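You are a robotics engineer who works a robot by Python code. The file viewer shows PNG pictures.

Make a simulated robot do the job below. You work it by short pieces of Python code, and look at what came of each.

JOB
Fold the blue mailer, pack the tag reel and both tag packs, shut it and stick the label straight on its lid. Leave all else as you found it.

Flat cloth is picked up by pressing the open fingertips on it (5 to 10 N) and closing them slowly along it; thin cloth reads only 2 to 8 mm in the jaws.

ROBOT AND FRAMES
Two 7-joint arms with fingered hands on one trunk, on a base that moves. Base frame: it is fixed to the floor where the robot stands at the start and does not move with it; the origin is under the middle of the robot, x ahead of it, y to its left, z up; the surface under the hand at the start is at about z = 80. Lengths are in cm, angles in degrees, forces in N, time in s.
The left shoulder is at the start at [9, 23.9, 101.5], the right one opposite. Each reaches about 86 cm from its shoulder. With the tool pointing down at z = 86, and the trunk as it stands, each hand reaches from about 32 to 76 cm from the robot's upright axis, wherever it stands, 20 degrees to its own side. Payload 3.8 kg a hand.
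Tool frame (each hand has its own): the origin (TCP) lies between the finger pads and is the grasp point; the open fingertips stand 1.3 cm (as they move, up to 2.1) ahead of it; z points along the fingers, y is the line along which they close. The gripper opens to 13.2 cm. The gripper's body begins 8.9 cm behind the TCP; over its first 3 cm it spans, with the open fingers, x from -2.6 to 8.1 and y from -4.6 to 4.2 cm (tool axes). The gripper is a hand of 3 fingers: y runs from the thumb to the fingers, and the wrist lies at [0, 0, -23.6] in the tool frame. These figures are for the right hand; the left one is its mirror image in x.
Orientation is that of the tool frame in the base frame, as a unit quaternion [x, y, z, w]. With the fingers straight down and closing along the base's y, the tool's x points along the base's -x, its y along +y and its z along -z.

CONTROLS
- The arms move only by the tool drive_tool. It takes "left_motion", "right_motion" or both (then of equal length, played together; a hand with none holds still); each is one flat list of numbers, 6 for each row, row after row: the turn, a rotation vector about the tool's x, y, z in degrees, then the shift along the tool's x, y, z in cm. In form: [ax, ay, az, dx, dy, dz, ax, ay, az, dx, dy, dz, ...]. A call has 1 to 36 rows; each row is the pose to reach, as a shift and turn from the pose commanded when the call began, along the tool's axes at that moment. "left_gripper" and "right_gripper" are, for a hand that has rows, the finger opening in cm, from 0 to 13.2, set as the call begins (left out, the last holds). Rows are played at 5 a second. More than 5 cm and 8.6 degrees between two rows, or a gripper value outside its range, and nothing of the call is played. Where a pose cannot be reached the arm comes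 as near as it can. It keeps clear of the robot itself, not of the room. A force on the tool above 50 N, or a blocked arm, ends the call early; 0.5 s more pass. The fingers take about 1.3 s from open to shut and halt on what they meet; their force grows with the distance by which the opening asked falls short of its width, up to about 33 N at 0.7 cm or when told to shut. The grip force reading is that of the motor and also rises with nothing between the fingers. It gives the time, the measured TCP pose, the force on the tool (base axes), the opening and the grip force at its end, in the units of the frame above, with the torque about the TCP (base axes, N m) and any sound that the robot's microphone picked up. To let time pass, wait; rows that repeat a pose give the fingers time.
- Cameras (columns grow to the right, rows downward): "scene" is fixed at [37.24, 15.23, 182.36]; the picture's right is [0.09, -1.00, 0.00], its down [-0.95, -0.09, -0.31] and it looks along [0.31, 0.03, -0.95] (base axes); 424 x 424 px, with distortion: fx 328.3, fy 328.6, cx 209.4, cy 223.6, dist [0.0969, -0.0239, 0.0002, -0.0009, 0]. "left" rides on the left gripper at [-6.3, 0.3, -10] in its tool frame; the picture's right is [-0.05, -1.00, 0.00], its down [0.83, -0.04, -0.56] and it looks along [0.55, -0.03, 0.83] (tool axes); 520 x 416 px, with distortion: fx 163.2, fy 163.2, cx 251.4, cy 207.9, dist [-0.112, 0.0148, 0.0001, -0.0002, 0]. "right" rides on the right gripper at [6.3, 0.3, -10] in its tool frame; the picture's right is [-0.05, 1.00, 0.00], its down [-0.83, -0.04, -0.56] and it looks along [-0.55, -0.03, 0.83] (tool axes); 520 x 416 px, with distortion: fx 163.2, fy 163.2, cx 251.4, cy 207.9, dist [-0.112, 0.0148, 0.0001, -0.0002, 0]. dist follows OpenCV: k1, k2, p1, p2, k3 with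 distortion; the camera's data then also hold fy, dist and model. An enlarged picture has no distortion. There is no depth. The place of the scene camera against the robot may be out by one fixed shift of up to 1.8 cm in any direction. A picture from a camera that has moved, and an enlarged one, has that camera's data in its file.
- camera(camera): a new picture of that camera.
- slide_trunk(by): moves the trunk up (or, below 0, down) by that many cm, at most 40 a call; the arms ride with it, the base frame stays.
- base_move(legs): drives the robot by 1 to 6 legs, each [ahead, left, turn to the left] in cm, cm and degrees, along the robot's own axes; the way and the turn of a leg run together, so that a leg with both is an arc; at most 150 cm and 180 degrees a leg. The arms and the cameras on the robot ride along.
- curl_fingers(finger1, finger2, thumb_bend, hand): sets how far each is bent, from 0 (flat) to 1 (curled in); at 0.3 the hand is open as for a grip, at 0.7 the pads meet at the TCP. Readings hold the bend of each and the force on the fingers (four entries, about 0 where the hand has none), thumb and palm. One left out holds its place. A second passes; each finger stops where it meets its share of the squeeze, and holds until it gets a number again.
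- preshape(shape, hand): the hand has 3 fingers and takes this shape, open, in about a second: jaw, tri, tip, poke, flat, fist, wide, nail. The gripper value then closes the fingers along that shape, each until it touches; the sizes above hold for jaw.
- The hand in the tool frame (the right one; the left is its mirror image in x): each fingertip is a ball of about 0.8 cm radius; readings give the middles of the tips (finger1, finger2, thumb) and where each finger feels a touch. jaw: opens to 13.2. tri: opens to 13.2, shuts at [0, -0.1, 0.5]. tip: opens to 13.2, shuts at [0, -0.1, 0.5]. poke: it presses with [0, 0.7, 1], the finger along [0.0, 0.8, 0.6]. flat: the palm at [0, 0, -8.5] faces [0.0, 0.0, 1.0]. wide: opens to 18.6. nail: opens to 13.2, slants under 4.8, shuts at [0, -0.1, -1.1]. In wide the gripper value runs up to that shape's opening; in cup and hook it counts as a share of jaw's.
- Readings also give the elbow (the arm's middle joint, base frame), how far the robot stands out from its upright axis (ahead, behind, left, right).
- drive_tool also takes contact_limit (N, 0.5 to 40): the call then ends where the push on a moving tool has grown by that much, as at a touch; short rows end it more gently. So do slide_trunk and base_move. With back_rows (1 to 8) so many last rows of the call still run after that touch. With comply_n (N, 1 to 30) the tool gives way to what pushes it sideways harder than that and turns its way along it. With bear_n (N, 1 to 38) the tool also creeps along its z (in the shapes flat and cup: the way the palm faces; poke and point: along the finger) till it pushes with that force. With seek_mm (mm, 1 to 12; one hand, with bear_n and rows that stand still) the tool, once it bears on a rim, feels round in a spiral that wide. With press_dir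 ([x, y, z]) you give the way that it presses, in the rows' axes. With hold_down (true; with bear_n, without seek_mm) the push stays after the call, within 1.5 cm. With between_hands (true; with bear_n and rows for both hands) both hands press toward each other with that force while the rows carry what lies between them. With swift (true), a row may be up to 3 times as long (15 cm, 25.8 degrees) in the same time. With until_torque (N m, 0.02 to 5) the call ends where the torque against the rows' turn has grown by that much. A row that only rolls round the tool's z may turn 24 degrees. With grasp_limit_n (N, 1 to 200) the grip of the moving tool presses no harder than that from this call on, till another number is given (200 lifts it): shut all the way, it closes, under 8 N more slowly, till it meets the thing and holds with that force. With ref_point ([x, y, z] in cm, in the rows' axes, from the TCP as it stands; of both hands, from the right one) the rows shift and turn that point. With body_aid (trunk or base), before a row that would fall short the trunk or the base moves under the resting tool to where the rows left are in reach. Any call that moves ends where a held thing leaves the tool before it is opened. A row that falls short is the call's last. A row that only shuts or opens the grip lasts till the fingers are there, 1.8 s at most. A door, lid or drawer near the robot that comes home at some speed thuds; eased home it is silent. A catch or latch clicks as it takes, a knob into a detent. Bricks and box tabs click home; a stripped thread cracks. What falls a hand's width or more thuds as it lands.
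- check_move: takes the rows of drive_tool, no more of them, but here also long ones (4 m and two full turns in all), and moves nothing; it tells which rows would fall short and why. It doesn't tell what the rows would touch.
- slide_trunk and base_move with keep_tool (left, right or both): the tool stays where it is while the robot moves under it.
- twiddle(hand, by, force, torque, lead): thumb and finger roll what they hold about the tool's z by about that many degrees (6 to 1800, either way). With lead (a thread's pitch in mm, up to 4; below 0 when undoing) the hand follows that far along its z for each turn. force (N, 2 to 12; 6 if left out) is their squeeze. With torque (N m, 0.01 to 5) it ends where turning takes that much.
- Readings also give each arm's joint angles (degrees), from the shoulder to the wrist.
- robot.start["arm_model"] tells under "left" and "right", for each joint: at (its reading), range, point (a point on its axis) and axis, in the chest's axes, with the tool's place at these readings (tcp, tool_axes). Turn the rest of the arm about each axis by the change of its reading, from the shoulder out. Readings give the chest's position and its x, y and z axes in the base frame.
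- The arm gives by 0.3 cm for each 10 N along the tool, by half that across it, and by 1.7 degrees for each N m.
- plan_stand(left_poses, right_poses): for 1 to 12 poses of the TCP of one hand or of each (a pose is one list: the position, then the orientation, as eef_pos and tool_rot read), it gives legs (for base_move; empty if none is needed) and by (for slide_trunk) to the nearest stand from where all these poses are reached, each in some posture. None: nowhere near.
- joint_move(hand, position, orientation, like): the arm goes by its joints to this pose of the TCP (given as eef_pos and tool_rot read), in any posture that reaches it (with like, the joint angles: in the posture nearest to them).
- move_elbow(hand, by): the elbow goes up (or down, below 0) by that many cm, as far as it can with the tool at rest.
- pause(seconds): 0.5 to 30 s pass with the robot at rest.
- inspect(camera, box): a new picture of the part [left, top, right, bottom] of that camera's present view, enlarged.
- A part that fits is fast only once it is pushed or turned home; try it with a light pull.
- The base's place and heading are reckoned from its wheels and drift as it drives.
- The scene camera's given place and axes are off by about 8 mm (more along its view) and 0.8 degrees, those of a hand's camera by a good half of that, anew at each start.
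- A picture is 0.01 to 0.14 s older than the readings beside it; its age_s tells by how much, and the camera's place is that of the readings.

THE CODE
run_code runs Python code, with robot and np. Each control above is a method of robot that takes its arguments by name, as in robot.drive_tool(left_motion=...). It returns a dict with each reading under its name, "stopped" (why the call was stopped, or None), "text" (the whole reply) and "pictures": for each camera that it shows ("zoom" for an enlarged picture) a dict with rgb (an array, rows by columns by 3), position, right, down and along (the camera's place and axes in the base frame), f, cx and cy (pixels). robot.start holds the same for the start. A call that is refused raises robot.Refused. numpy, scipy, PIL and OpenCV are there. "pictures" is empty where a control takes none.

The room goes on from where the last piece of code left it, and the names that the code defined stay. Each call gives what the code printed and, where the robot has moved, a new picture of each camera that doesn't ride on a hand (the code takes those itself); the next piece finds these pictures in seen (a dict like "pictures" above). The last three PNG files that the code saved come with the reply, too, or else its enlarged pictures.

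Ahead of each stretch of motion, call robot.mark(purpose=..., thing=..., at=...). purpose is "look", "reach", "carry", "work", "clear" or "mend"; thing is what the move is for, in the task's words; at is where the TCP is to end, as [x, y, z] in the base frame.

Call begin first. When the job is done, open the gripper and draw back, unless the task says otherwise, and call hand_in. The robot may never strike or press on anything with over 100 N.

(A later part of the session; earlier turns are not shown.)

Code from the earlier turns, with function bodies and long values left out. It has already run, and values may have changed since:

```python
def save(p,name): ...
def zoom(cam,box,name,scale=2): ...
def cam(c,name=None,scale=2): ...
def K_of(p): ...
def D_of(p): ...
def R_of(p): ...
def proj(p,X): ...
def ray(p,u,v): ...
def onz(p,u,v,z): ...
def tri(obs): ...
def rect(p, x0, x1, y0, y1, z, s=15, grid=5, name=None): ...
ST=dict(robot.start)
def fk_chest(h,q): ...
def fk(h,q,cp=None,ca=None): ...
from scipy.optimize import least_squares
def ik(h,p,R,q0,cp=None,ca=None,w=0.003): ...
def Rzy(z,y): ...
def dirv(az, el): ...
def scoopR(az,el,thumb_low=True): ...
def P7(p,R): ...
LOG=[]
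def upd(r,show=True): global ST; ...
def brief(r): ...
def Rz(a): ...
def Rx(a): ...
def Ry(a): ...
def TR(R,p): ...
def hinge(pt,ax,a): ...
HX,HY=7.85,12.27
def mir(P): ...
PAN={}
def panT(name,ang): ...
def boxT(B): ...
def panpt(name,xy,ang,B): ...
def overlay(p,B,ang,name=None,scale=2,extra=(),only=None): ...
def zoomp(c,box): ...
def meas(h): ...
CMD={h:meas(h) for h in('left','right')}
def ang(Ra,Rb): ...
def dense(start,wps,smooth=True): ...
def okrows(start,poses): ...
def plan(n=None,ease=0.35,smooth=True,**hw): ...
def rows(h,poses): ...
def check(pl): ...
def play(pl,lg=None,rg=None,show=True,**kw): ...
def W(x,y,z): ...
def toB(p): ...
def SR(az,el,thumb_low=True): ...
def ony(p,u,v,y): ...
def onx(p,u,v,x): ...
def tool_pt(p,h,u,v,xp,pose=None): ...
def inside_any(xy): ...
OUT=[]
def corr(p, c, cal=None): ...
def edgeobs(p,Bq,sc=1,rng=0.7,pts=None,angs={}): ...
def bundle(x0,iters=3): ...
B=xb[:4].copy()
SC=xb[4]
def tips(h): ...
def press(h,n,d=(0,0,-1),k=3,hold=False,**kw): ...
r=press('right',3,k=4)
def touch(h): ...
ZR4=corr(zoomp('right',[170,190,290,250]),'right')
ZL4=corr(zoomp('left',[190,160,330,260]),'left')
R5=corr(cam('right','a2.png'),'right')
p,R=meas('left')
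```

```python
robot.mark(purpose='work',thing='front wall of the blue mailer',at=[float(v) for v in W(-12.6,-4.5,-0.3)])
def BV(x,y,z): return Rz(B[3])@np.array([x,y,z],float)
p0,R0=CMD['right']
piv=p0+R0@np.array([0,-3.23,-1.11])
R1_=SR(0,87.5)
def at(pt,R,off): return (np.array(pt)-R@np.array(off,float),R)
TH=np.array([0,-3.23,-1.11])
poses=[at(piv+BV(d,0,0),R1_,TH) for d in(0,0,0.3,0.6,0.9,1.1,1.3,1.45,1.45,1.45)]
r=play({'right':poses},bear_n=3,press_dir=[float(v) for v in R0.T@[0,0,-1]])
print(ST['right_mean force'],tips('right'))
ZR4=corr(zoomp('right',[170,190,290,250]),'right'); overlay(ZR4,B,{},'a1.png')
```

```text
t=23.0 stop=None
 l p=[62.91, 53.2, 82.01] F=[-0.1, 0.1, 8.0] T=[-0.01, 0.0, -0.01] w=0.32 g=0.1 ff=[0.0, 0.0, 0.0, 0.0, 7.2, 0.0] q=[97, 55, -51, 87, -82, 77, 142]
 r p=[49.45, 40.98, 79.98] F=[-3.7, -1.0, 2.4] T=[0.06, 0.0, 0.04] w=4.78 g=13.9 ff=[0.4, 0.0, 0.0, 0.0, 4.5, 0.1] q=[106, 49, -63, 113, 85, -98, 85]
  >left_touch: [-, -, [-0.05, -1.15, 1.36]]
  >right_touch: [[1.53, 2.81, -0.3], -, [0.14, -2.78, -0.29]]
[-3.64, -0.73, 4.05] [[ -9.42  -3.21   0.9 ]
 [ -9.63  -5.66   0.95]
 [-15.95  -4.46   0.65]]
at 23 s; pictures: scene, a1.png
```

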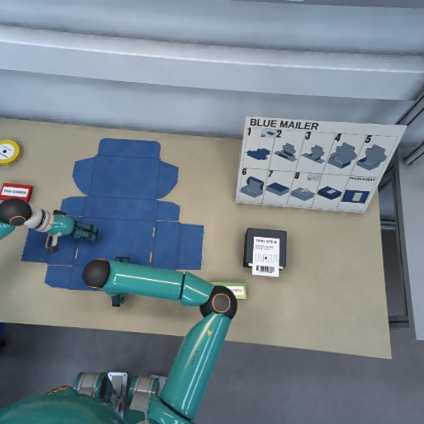

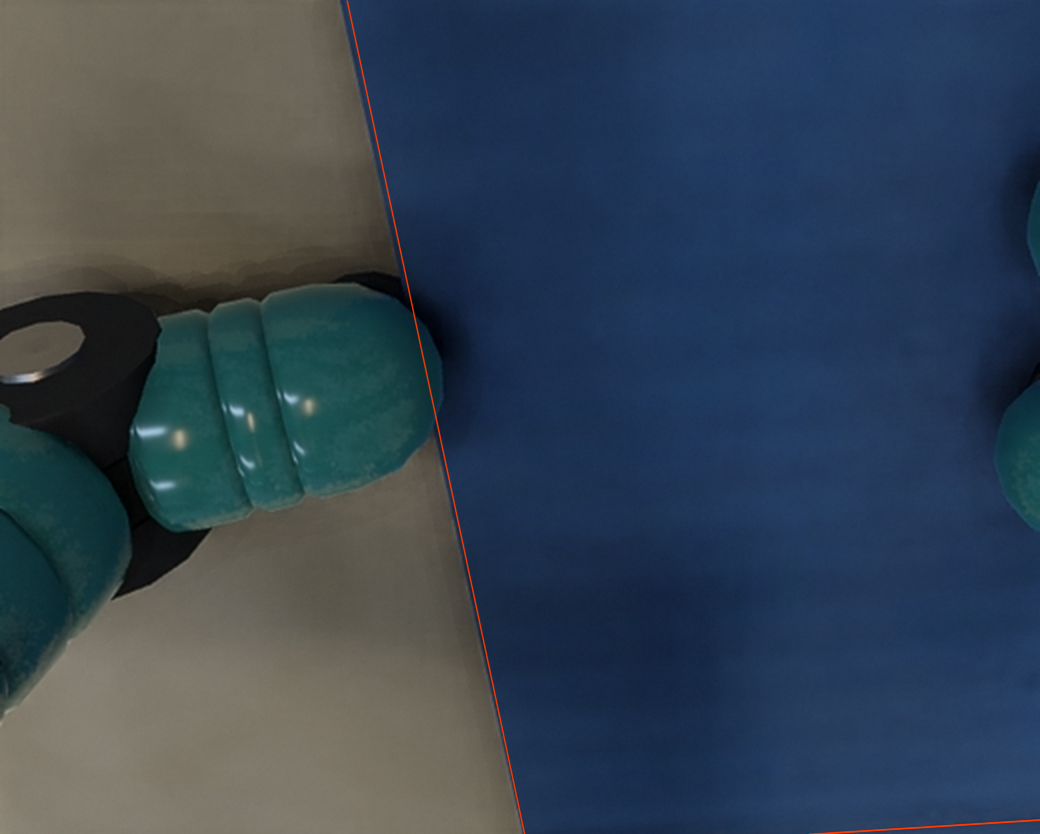

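```python
HXs=HX*SC
p0,R0=CMD['right']; c0=toB(p0+R0@TH); print(c0)
cr=np.array([0.55,0,-0.6])
hg=np.array([-HXs,c0[1],-0.1]); v0=c0+cr-hg; r0=np.linalg.norm(v0); print(r0)
def arcF(th,r): return hg+np.array([-np.cos(np.radians(th)),0,np.sin(np.radians(th))])*r
a0=np.degrees(np.arctan2(v0[2],-v0[0]))
poses=[at(W(*(arcF(a0+t,r0-0.06)-cr)),R0,TH) for t in(2,5,9,14,20,26,30,30,30,30)]
r=play({'right':poses})
print(ST['right_mean force'],tips('right'))
R5=corr(cam('right'),'right'); overlay(R5,B,{'front':30},'a1.png'); L5=corr(cam('left'),'left'); overlay(L5,B,{'front':30},'a2.png')
```

```text
[-15.85  -4.45   0.7 ]
7.391522554717167
t=23.9 stop=stopped in row 2 (right hand): the held thing left the tool; the commanded pose is now the measured one
 l p=[62.91, 53.3, 82.2] F=[2.1, 0.2, 7.0] T=[0.04, -0.03, -0.03] w=0.31 g=0.2 ff=[0.0, 0.1, 0.1, 0.0, 6.9, 0.1] q=[97, 55, -51, 87, -82, 77, 142]
 r p=[49.38, 41.01, 79.95] F=[-0.1, -0.3, 1.7] T=[-0.03, -0.05, 0.02] w=4.74 g=0.2 ff=[1.5, 0.1, 0.1, 0.1, 0.0, 0.0] q=[106, 49, -63, 113, 85, -98, 85]
  >left_touch: [-, -, [-0.17, -1.17, 1.41]]
  >right_touch: [[1.43, 2.64, -0.31], -, -]
[-3.64, -0.73, 4.05] [[ -9.68  -3.16   0.83]
 [ -9.7   -5.61   0.91]
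 [-16.02  -4.43   0.77]]
at 24 s; pictures: scene, a1.png, a2.png
```

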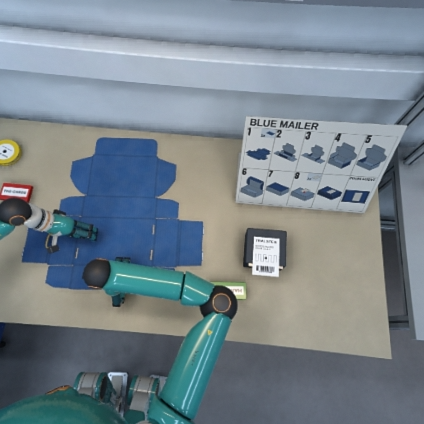

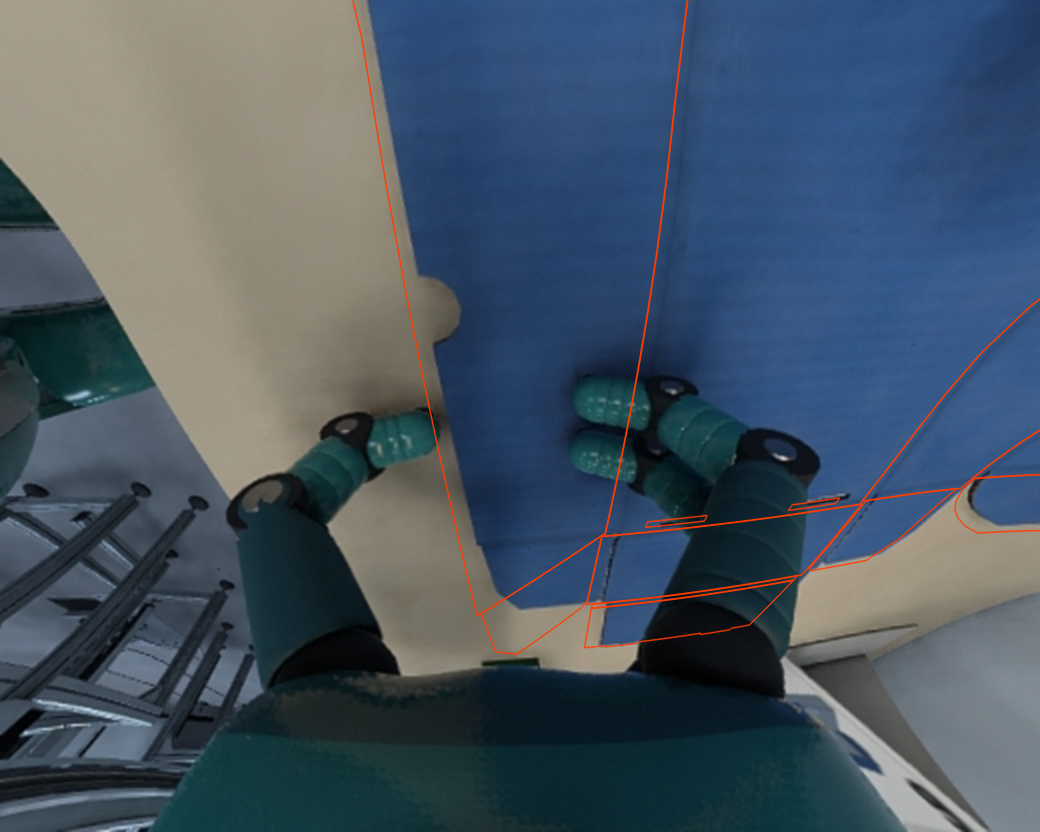

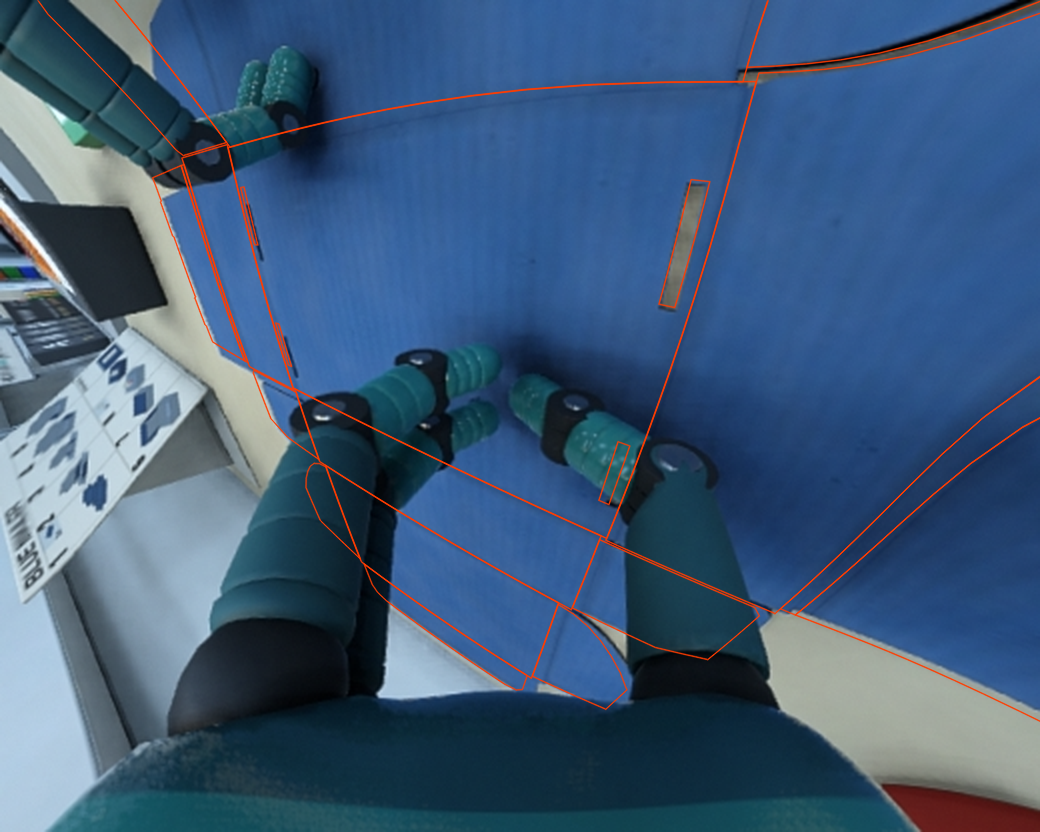

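```python
# rescale the model to the measured size
def scalePAN(k):
    for n,(par,pt,ax,P) in list(PAN.items()):
        PAN[n]=(par,None if pt is None else tuple(np.array(pt)*k),ax,[(x*k,y*k) for x,y in P])
    for i,(n,x,nn) in enumerate(OUT): OUT[i]=(n,x*k,nn)
scalePAN(1.004); HX=7.85*1.004; HY=12.27*1.004
def fitB(views,B0,angs={},pts=None,rng=0.9,free=()):
    x=np.r_[B0[0],B0[1],B0[3],[angs.get(k,0) for k in free]]
    def unpack(x):
        a=dict(angs); a.update({k:x[3+i] for i,k in enumerate(free)}); return np.array([x[0],x[1],B0[2],x[2]]),a
    for it in range(4):
        Bq,a=unpack(x); obs=[edgeobs(p,Bq,1,rng if it<2 else 0.5,pts,a) for p in views]
        rays=[np.array([ray(p,*o[3]) for o in ob]) for p,ob in zip(views,obs)]
        def f(x):
            Bq,a=unpack(x); Ts={k:boxT(Bq)@panT(k,a) for k in PAN}; res=[]
            for p,ob,rs in zip(views,obs,rays):
                for (k,xy,n,uv),d in zip(ob,rs):
                    T=Ts[k]; X=T[:3,:2]@xy+T[:3,3]; t=T[:3,:2]@np.array([-n[1],n[0]]); c=np.cross(t,d); c/=np.linalg.norm(c)
                    res.append((X-p['position'])@c/0.1)
            return np.array(res)
        s=least_squares(f,x,loss='soft_l1'); x=s.x
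    Bq,a=unpack(x); print('fit',[len(o) for o in obs],Bq,{k:round(float(v),1) for k,v in a.items()},'rms',round(0.1*np.sqrt(np.mean(s.fun**2)),3)); return Bq,a
B1,_=fitB([R5,L5],B+[0.2,0,0,1.2])
fitB([R5],B1); fitB([L5],B1)
B=B1; print(tips('right'))
ZR4=corr(zoomp('right',[170,190,290,250]),'right'); overlay(ZR4,B,{},'a1.png')
```

```text
fit [47, 20] [62.4  45.73 80.25  3.37] {} rms 0.062
fit [46] [62.44 45.78 80.25  3.22] {} rms 0.031
fit [19] [62.16 47.17 80.25  3.42] {} rms 0.06
[[-10.27  -2.79   0.83]
 [-10.37  -5.24   0.91]
 [-16.65  -3.84   0.77]]
at 24 s; pictures: a1.png
```

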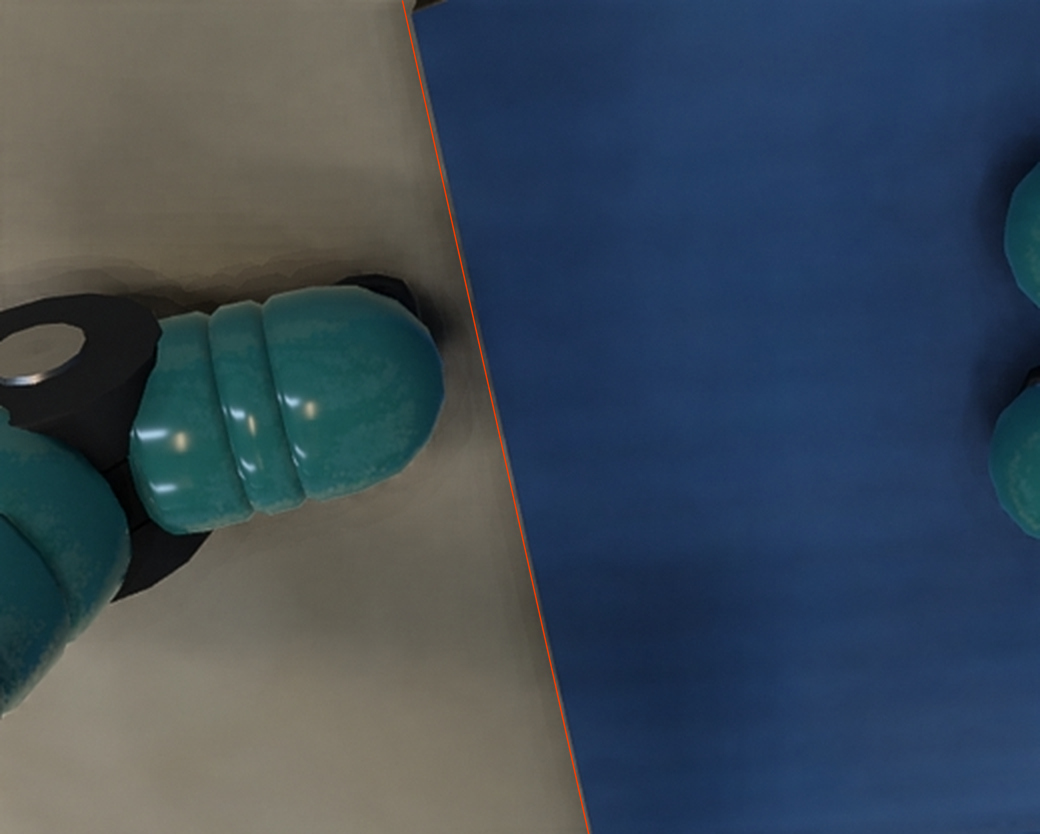

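```python
robot.mark(purpose='mend',thing='front wall of the blue mailer',at=[float(v) for v in W(-12.75,-3.9,-0.3)])
r=press('left',18,hold=True,k=4)
CMD['right']=meas('right')
p0,R0=CMD['right']; c0=toB(p0+R0@TH); print(c0)
R1_=SR(0,85.5)
poses=[at(W(x,c0[1],z),R1_,TH) for x,z in((c0[0]-0.05,0.65),(c0[0]-0.05,0.55),(c0[0]-0.05,0.55),(-16.45,0.55),(-16.25,0.55),(-16.05,0.55),(-15.9,0.55),(-15.85,0.55),(-15.85,0.55),(-15.85,0.55))]
r=play({'right':poses},bear_n=2,press_dir=[float(v) for v in R0.T@[0,0,-1]])
print(ST['right_mean force'],tips('right'),ST['right_fingertips'])
ZR4=corr(zoomp('right',[170,190,290,250]),'right'); overlay(ZR4,B,{},'a1.png')
```

```text
t=25.2 stop=None
 l p=[63.02, 53.56, 81.74] F=[-0.6, 7.0, 16.5] T=[0.09, 0.04, 0.02] w=0.3 g=0.0 ff=[0.0, 0.1, 0.0, 0.0, 16.2, 0.0] q=[96, 55, -51, 87, -83, 77, 142]
 r p=[49.29, 41.06, 79.96] F=[0.2, -0.7, 1.9] T=[0.03, -0.08, -0.01] w=4.75 g=0.1 ff=[1.8, 0.0, 0.0, 0.0, 0.0, 0.1] q=[106, 49, -63, 113, 85, -98, 85]
  >left_touch: [-, -, [-0.11, -0.85, 1.26]]
  >right_touch: [[1.39, 2.74, -0.3], -, -]
[-16.63  -3.78   0.69]
t=27.7 stop=None
 l p=[63.01, 53.49, 82.01] F=[0.4, 4.0, 21.2] T=[0.06, 0.03, -0.03] w=0.26 g=0.2 ff=[0.0, 0.0, 0.0, 0.0, 19.5, 0.0] q=[96, 55, -51, 87, -82, 76, 142]
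 r p=[49.98, 41.23, 80.04] F=[-4.8, -0.3, 2.2] T=[-0.01, 0.04, -0.01] w=4.74 g=0.0 ff=[0.0, 0.0, 0.0, 0.0, 5.4, 0.0] q=[106, 49, -63, 113, 83, -98, 83]
  >left_touch: [-, -, [-0.28, -0.97, 1.44]]
  >right_touch: [-, -, [0.09, -2.79, -0.37]]
[-3.67, 0.55, 2.74] [[ -9.59  -2.58   1.03]
 [ -9.77  -4.97   1.11]
 [-16.    -3.78   0.66]] [[1.19, 3.15, -1.01], [-1.21, 2.99, -1.09], [-0.04, -3.26, -1.12]]
at 28 s; pictures: scene, a1.png
```

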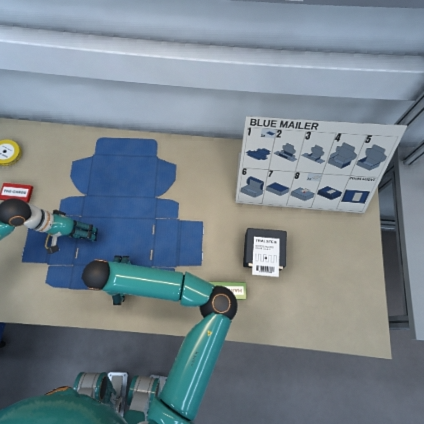

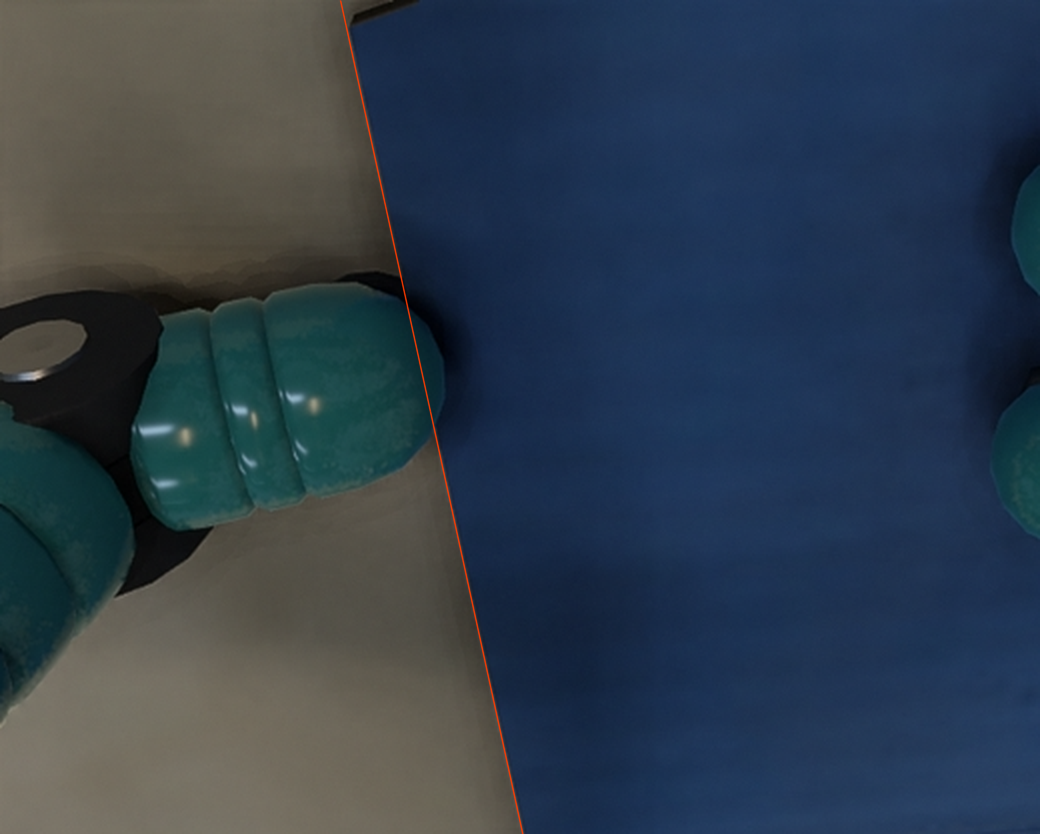

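```python
robot.mark(purpose='work',thing='front wall of the blue mailer',at=[float(v) for v in W(-12.3,-3.8,2.3)])
p0,R0=CMD['right']; r0=7.45
poses=[(p0+BV(r0*(1-np.cos(np.radians(t))),0,r0*np.sin(np.radians(t))),R0) for t in(1.5,3.5,6,9,12,15,18,20,20,20,20)]
r=play({'right':poses},bear_n=4,press_dir=[float(v) for v in R0.T@BV(1,0,-0.1)/1.005])
print(ST['right_mean force'],tips('right'),ST['right_fingertips'])
R5=corr(cam('right'),'right'); overlay(R5,B,{'front':20},'a2.png')
ZR4=corr(zoomp('right',[170,190,290,250]),'right'); overlay(ZR4,B,{'front':20},'a1.png')
```

```text
t=30.2 stop=None
 l p=[63.05, 53.27, 82.05] F=[2.7, 2.6, 17.9] T=[0.11, 0.0, -0.01] w=0.33 g=0.0 ff=[0.0, 0.1, 0.1, 0.0, 18.3, 0.1] q=[96, 55, -51, 87, -83, 76, 142]
 r p=[51.32, 41.08, 82.39] F=[-0.7, -0.8, -0.8] T=[0.0, -0.01, 0.06] w=4.39 g=0.2 ff=[0.0, 0.0, 0.0, 0.0, 0.0, 0.0] q=[108, 49, -61, 111, 85, -99, 82]
  >left_touch: [-, -, [-0.29, -0.95, 1.33]]
[0.2, 0.02, 0.07] [[ -8.27  -2.79   3.39]
 [ -8.44  -5.19   3.47]
 [-14.68  -3.96   3.07]] [[1.19, 3.15, -1.01], [-1.21, 2.99, -1.09], [0.02, -3.26, -1.2]]
at 30 s; pictures: scene, a2.png, a1.png
```

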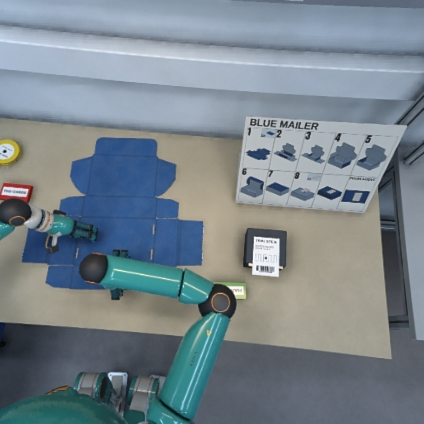

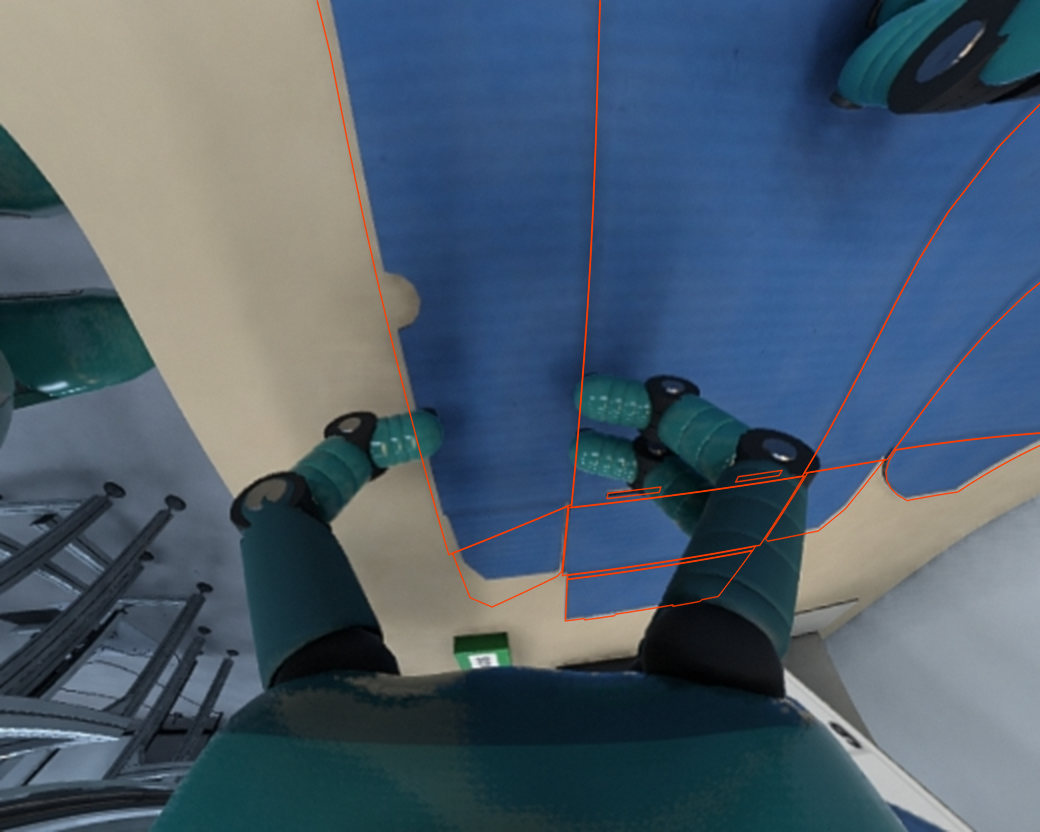

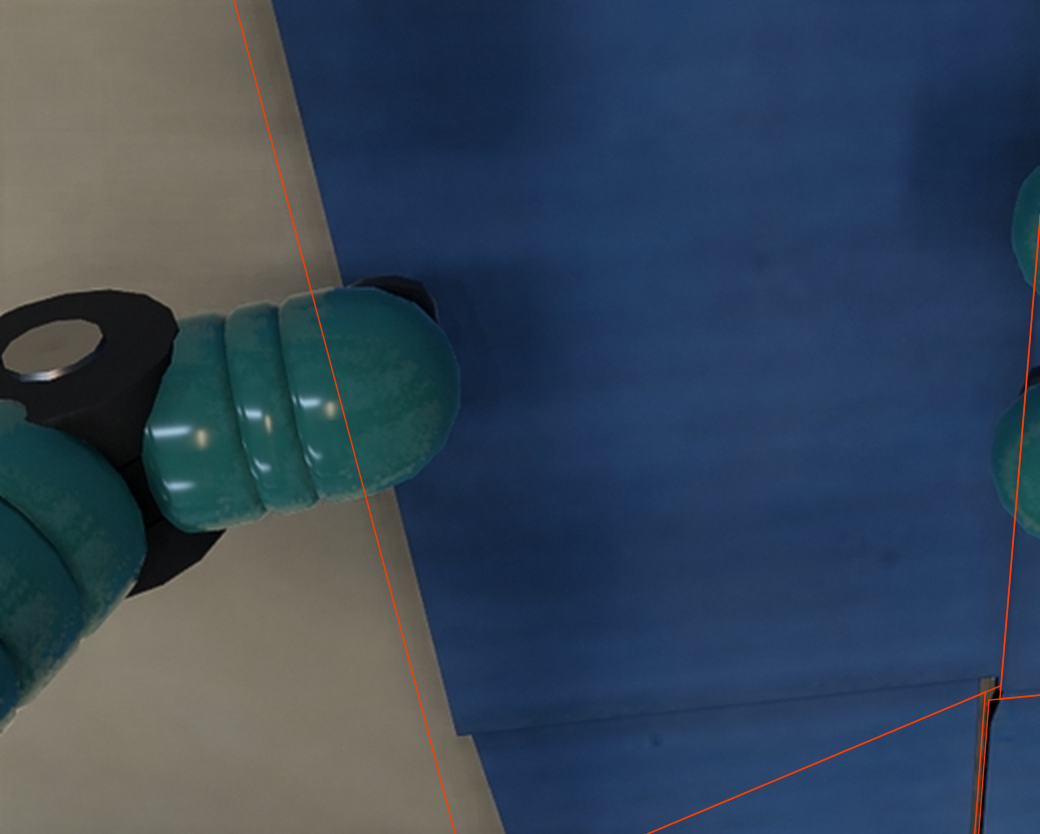

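```python
L5=corr(cam('left'),'left')
ZR5=corr(zoomp('right',[190,190,370,330]),'right')
fitB([R5,ZR5,L5],B,{'front':1},free=('front',))
overlay(ZR5,B,{},'a1.png'); overlay(L5,B,{},'a2.png')
print(ST['text'])
```

```text
fit [54, 40, 16] [62.36 45.86 80.25  3.55] {'front': -0.4} rms 0.03
t: 30.2
left_eef_pos: [63.05, 53.27, 82.05]
left_tool_rot: [0.965, 0.014, 0.01, 0.262]
left_force: [2.7, 2.6, 17.9]
left_mean force: [0.88, 2.23, 19.08]
left_still pressing with: 18
left_wrist_torque: [0.11, 0.0, -0.01]
left_width: 0.33
left_finger_force: 0.0
left_shape: jaw
left_bend: [0.69, 0.69, 0.69]
left_finger forces: [0.0, 0.1, 0.1, 0.0, 18.3, 0.1]
left_fingertips: [[-1.19, 0.83, 0.47], [1.21, 0.89, 0.49], [-0.01, -1.01, 0.3]]
left_touch: [-, -, [-0.29, -0.95, 1.33]]
left_joint angles: [96.4, 55.2, -50.7, 87.3, -82.6, 76.5, 141.7]
left_elbow: [41.61, 85.91, 97.21]
right_eef_pos: [51.32, 41.08, 82.39]
right_tool_rot: [0.686, 0.727, 0.027, 0.03]
right_force: [-0.7, -0.8, -0.8]
right_mean force: [0.2, 0.02, 0.07]
right_wrist_torque: [0.0, -0.01, 0.06]
right_width: 4.39
right_finger_force: 0.2
right_shape: nail
right_bend: [0.6, 0.6, 0.42]
right_finger forces: [0.0, 0.0, 0.0, 0.0, 0.0, 0.0]
right_fingertips: [[1.19, 3.15, -1.01], [-1.21, 2.99, -1.09], [0.02, -3.26, -1.2]]
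right_joint angles: [108.1, 48.8, -61.3, 110.9, 85.0, -99.2, 81.6]
right_elbow: [44.25, 12.26, 101.0]
right joints allow a turn about the tool's z of: [90.0, -250.0]
trunk travel left (down, up): [-32.5, 15.7]
robot x, y, heading: [3.68, 46.5, -0.2]
stands out: [63.6, 28.4, 47.0, 40.7]
chest position: [8.98, 46.6, 102.55]
chest axes: [[0.8582, -0.0012, -0.5133], [0.0014, 1.0, 0.0], [0.5133, -0.0007, 0.8582]]
at 30 s; pictures: a1.png, a2.png
```

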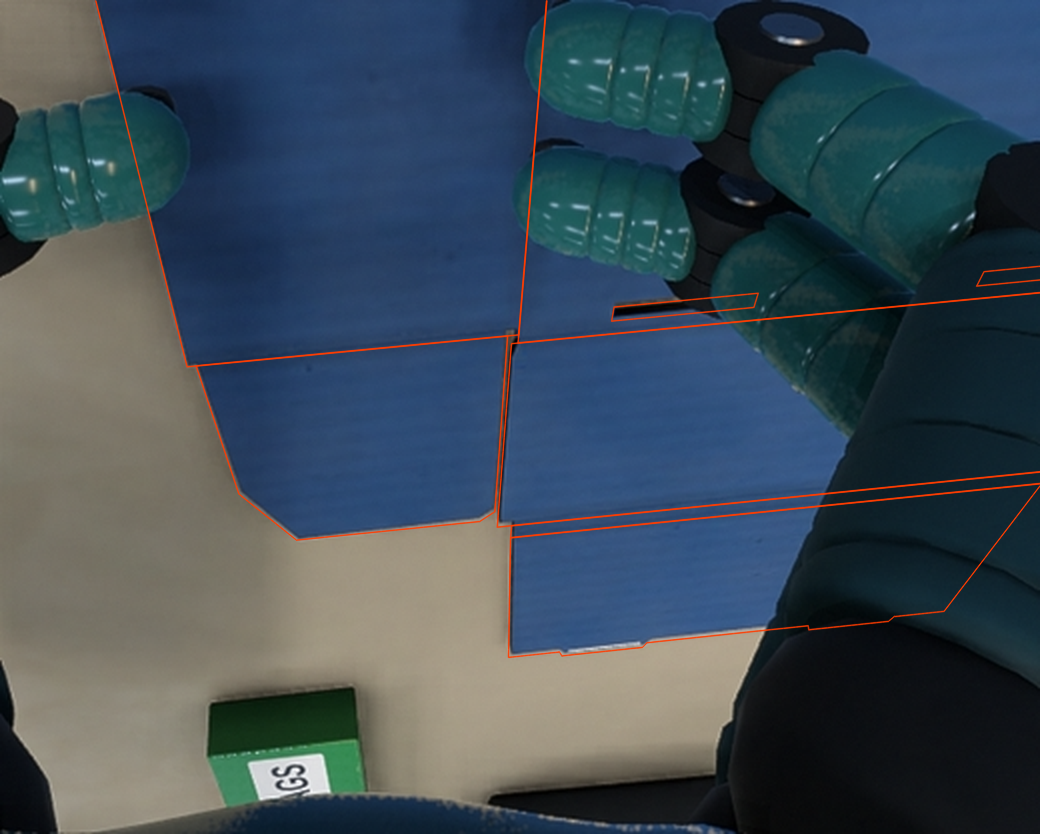

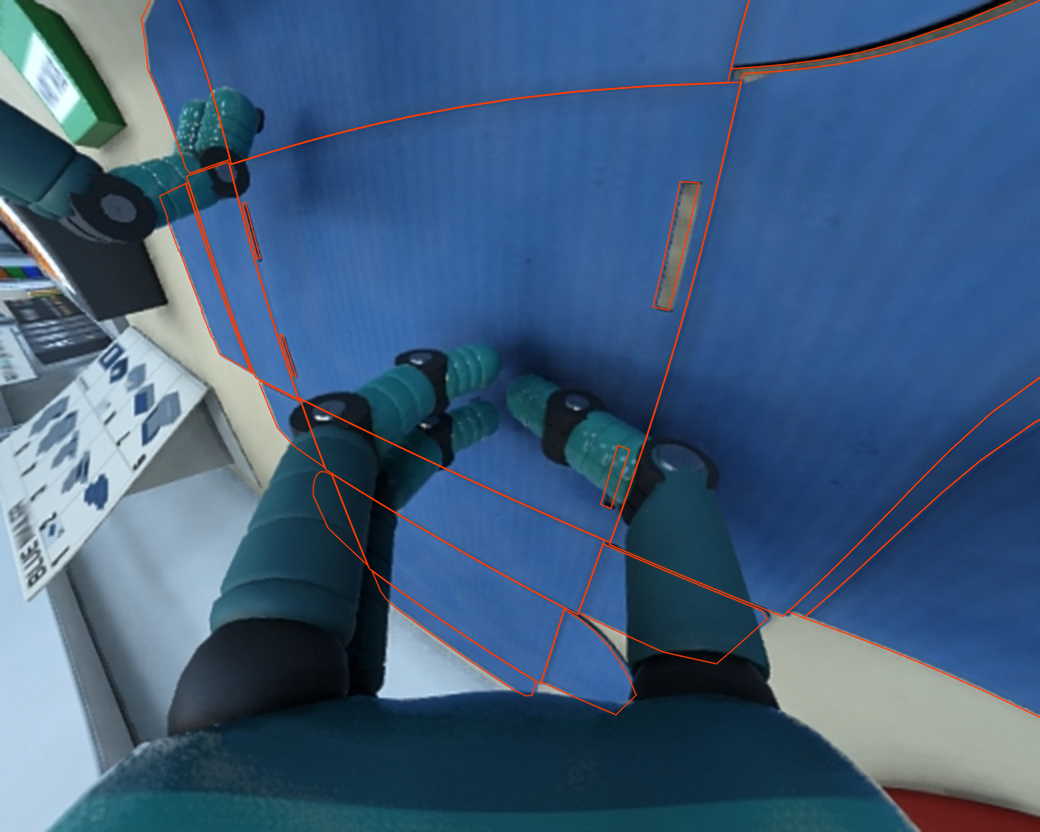

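```python
Zn1=corr(zoom('right',[400,10,480,74],'a1.png'),'right')
Zn2=corr(zoom('left',[80,30,160,94],'a2.png'),'left')
```

```text
at 30 s; pictures: a1.png, a2.png
```

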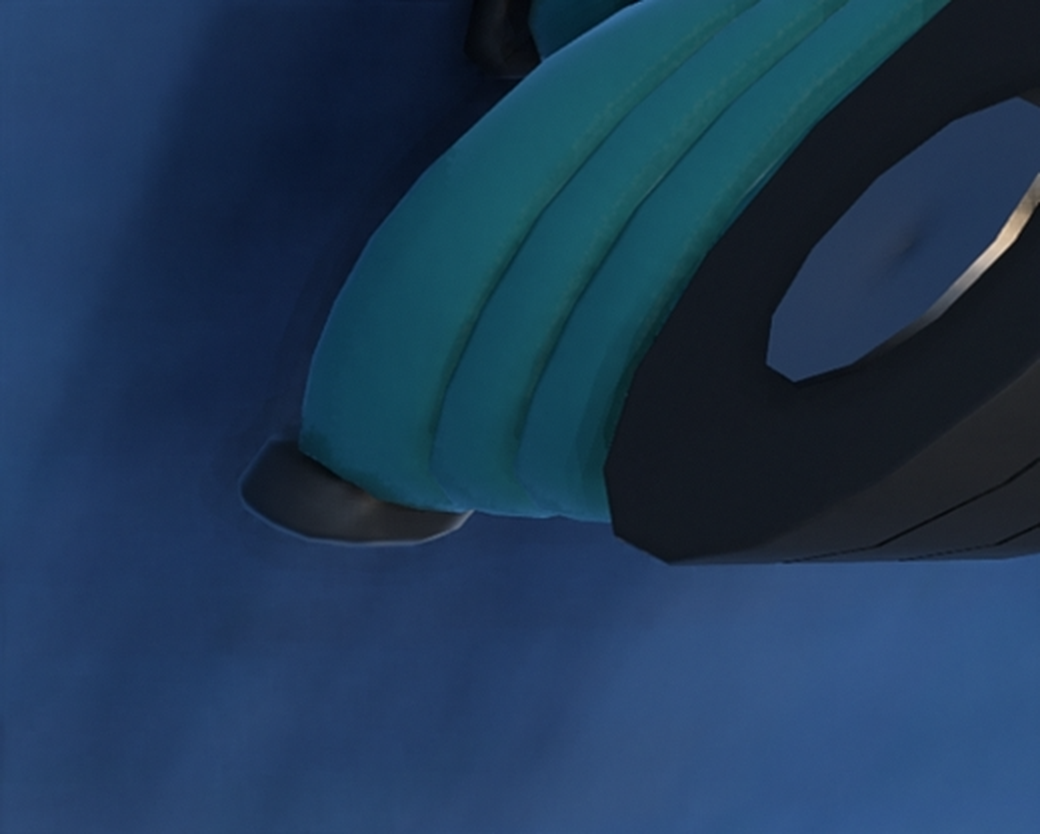

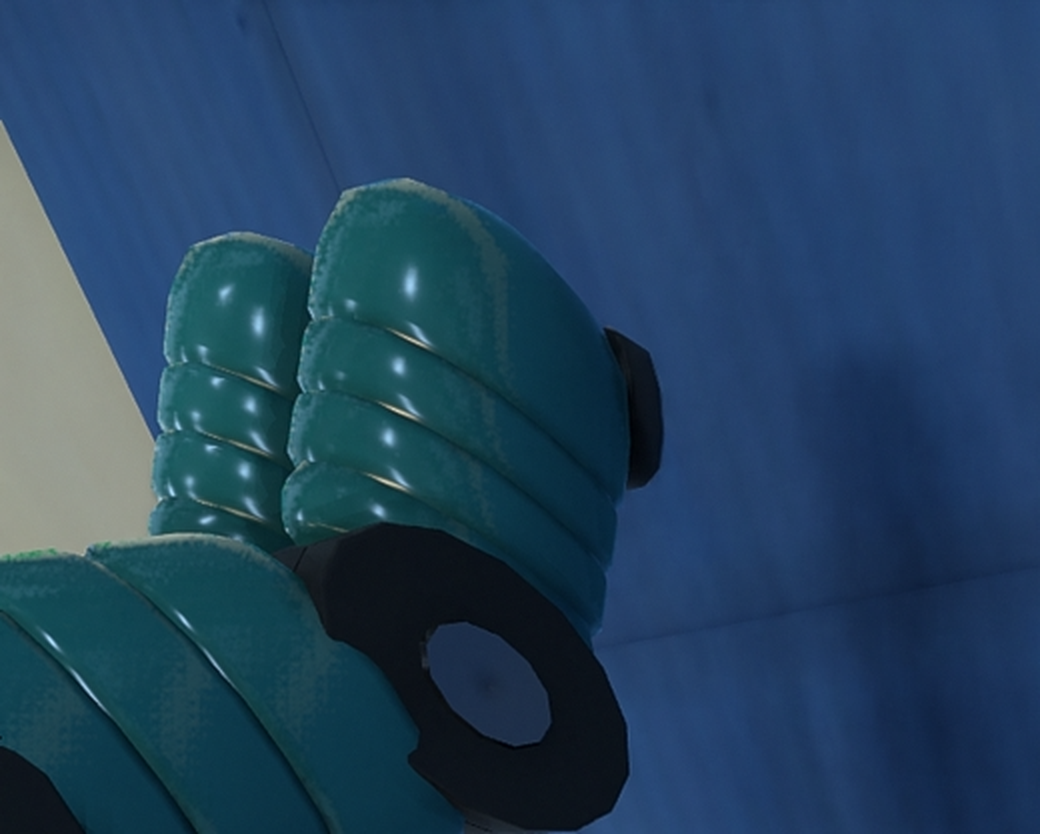

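```python
B=np.array([62.36,45.86,80.25,3.55])
robot.mark(purpose='mend',thing='front wall of the blue mailer',at=[float(v) for v in W(-12.75,-3.5,0.5)])
r=press('left',28,hold=True,k=3,show=False); print(ST['left_force'])
CMD['right']=meas('right'); R1_=SR(0,83); Y0=-3.2
pl=plan(n=6,right=[at(W(-16.3,Y0,1.9),R1_,TH),at(W(-16.5,Y0,0.65),R1_,TH)]); r=play(pl,show=False)
R0=CMD['right'][1]
poses=[at(W(x,Y0,0.6),R1_,TH) for x in(-16.5,-16.5,-16.3,-16.1,-15.95,-15.85,-15.85)]
r=play({'right':poses},bear_n=1.5,press_dir=[float(v) for v in R0.T@[0,0,-1]])
print(tips('right'),ST['right_fingertips'])
p0,R0=CMD['right']
poses=[(p0+BV(0,0,z),R0) for z in(0,0,0,0.03,0.1,0.25,0.45,0.7,0.7,0.7)]
r=play({'right':poses},bear_n=9,press_dir=[float(v) for v in R0.T@BV(1,0,0)])
print(ST['right_mean force'],tips('right'),ST['right_fingertips'])
ZR5=corr(zoomp('right',[190,190,370,330]),'right'); overlay(ZR5,B,{},'a1.png')
ZR4=corr(zoomp('right',[170,190,290,250]),'right'); overlay(ZR4,B,{},'a2.png')
```

```text
[0.6, 7.2, 25.2]
t=35.5 stop=None
 l p=[63.11, 53.5, 81.74] F=[1.1, 6.4, 27.4] T=[0.07, 0.12, -0.04] w=0.33 g=0.1 ff=[0.0, 0.0, 0.0, 0.1, 28.3, 0.0] q=[96, 55, -51, 87, -83, 76, 141]
 r p=[50.11, 41.55, 80.09] F=[-3.4, 0.8, 1.5] T=[0.0, 0.01, -0.03] w=4.7 g=0.1 ff=[0.0, 0.0, 0.0, 0.0, 4.3, 0.0] q=[106, 48, -63, 115, 81, -97, 84]
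  >left_touch: [-, -, [-0.35, -0.8, 1.22]]
  >right_touch: [-, -, [-0.07, -2.84, -0.4]]
[[ -9.48  -2.34   1.2 ]
 [ -9.64  -4.75   1.25]
 [-16.1   -3.53   0.62]] [[1.19, 3.15, -1.01], [-1.21, 2.99, -1.09], [0.03, -3.5, -1.17]]
t=37.7 stop=None
 l p=[62.96, 53.51, 81.83] F=[2.3, 5.1, 27.4] T=[0.08, 0.07, -0.03] w=0.25 g=0.1 ff=[0.0, 0.0, 0.0, 0.1, 27.7, 0.0] q=[96, 55, -51, 87, -83, 76, 141]
 r p=[50.22, 41.54, 80.56] F=[-9.4, -2.9, -0.9] T=[-0.01, -0.01, 0.11] w=4.74 g=0.1 ff=[0.0, 0.1, 0.1, 0.0, 9.5, 0.0] q=[106, 48, -62, 115, 81, -98, 84]
  >left_touch: [-, -, [-0.3, -0.77, 1.27]]
  >right_touch: [-, -, [0.14, -2.83, -0.28]]
[-8.69, -2.88, -0.61] [[ -9.38  -2.36   1.68]
 [ -9.53  -4.76   1.73]
 [-15.85  -3.63   0.92]] [[1.19, 3.15, -1.01], [-1.21, 2.99, -1.09], [-0.05, -3.37, -1.0]]
at 38 s; pictures: scene, a1.png, a2.png
```

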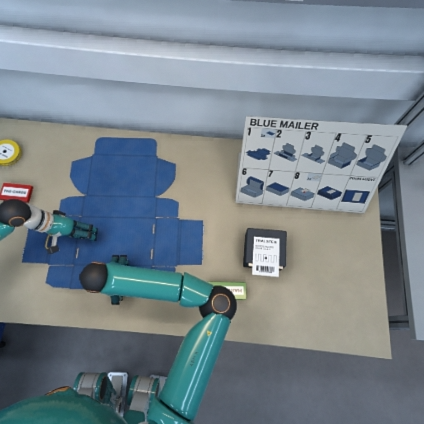

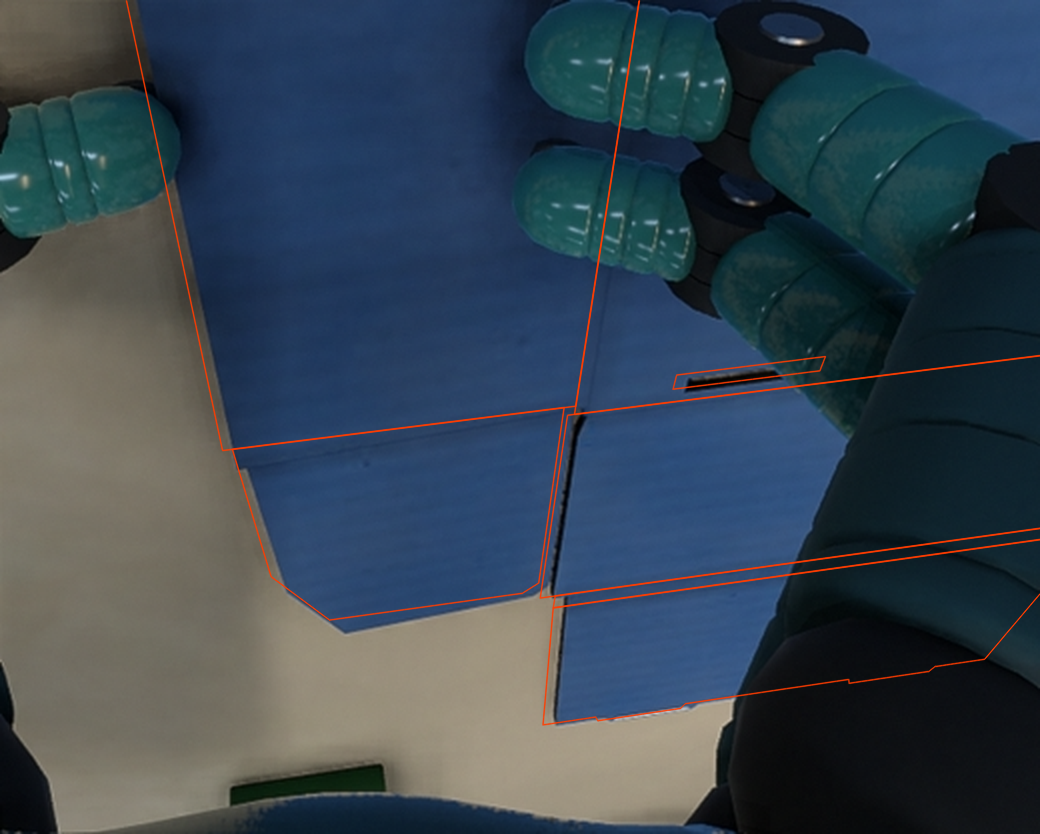

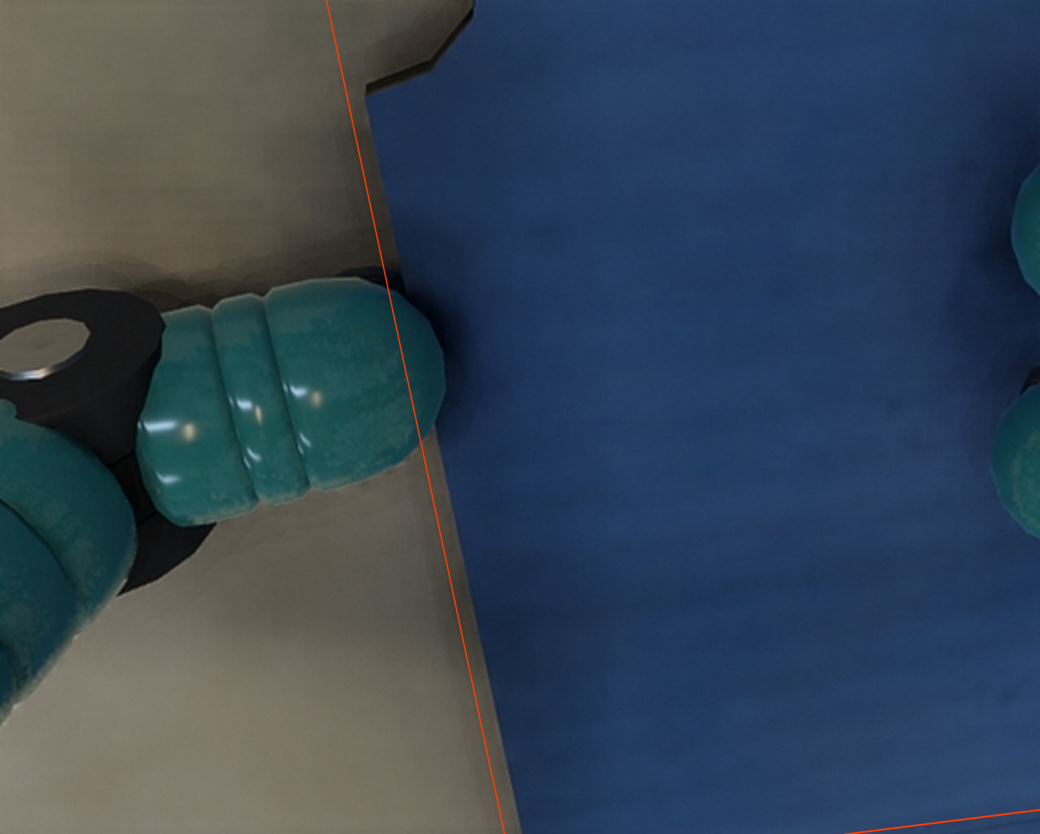

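```python
R5=corr(cam('right'),'right'); L5=corr(cam('left'),'left')
B,a=fitB([R5,ZR5,L5],B,{'front':3},free=('front',))
robot.mark(purpose='work',thing='front wall of the blue mailer',at=[float(v) for v in W(-11.3,-3.5,4.2)])
def edge_arc(h,hx,t1,step,n=8,hold=2,rot=0.0):
    # carry the edge held on the thumb nail round a hinge along the box's Y at X=hx
    p0,R0=CMD[h]; c=toB(p0+R0@NT); v=c-np.array([hx,c[1],-0.05]); r0=np.linalg.norm(v); t0=np.degrees(np.arctan2(v[2],-v[0])); print('from',t0,r0)
    ts=list(np.linspace(t0,t1,int(np.ceil((t1-t0)/step))+1)[1:])+[t1]*hold
    poses=[at(W(hx-r0*np.cos(np.radians(t)),c[1],-0.05+r0*np.sin(np.radians(t))),Rz(B[3])@Ry(rot*(t-t0))@Rz(-B[3])@R0,NT) for t in ts]
    tm=np.radians((t0+2*t1)/3)
    return play({h:poses},bear_n=n,press_dir=[float(v) for v in R0.T@BV(np.cos(tm),0,-np.sin(tm))])
NT=np.array([0.1,-2.83,-0.28])
r=edge_arc('right',-HX,35,4,n=8,hold=3,rot=0.2)
print(ST['right_mean force'],tips('right'),ST['right_fingertips'])
R5=corr(cam('right'),'right'); L5=corr(cam('left'),'left')
overlay(R5,B,{'front':35},'a1.png'); overlay(L5,B,{'front':35},'a2.png')
```

```text
fit [57, 35, 23] [62.52 45.75 80.25  4.02] {'front': 2.0} rms 0.023
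from 2.391470548658959 7.53324922912256
t=40.6 stop=None
 l p=[62.95, 53.44, 81.74] F=[2.3, 2.8, 27.6] T=[0.08, 0.05, -0.01] w=0.36 g=0.2 ff=[0.1, 0.0, 0.0, 0.1, 27.6, 0.0] q=[96, 55, -51, 87, -83, 76, 141]
 r p=[53.73, 42.02, 83.36] F=[0.3, 0.3, 0.5] T=[-0.02, -0.04, 0.0] w=4.39 g=0.1 ff=[0.0, 0.0, 0.0, 0.0, 0.0, 0.1] q=[110, 46, -60, 100, 88, -101, 74]
  >left_touch: [-, -, [-0.39, -0.77, 1.34]]
[0.21, 0.16, -0.02] [[ -5.88  -1.95   4.16]
 [ -6.06  -4.35   4.22]
 [-12.3   -3.12   4.3 ]] [[1.19, 3.15, -1.01], [-1.21, 2.99, -1.09], [-0.03, -3.26, -1.22]]
at 41 s; pictures: scene, a1.png, a2.png
```

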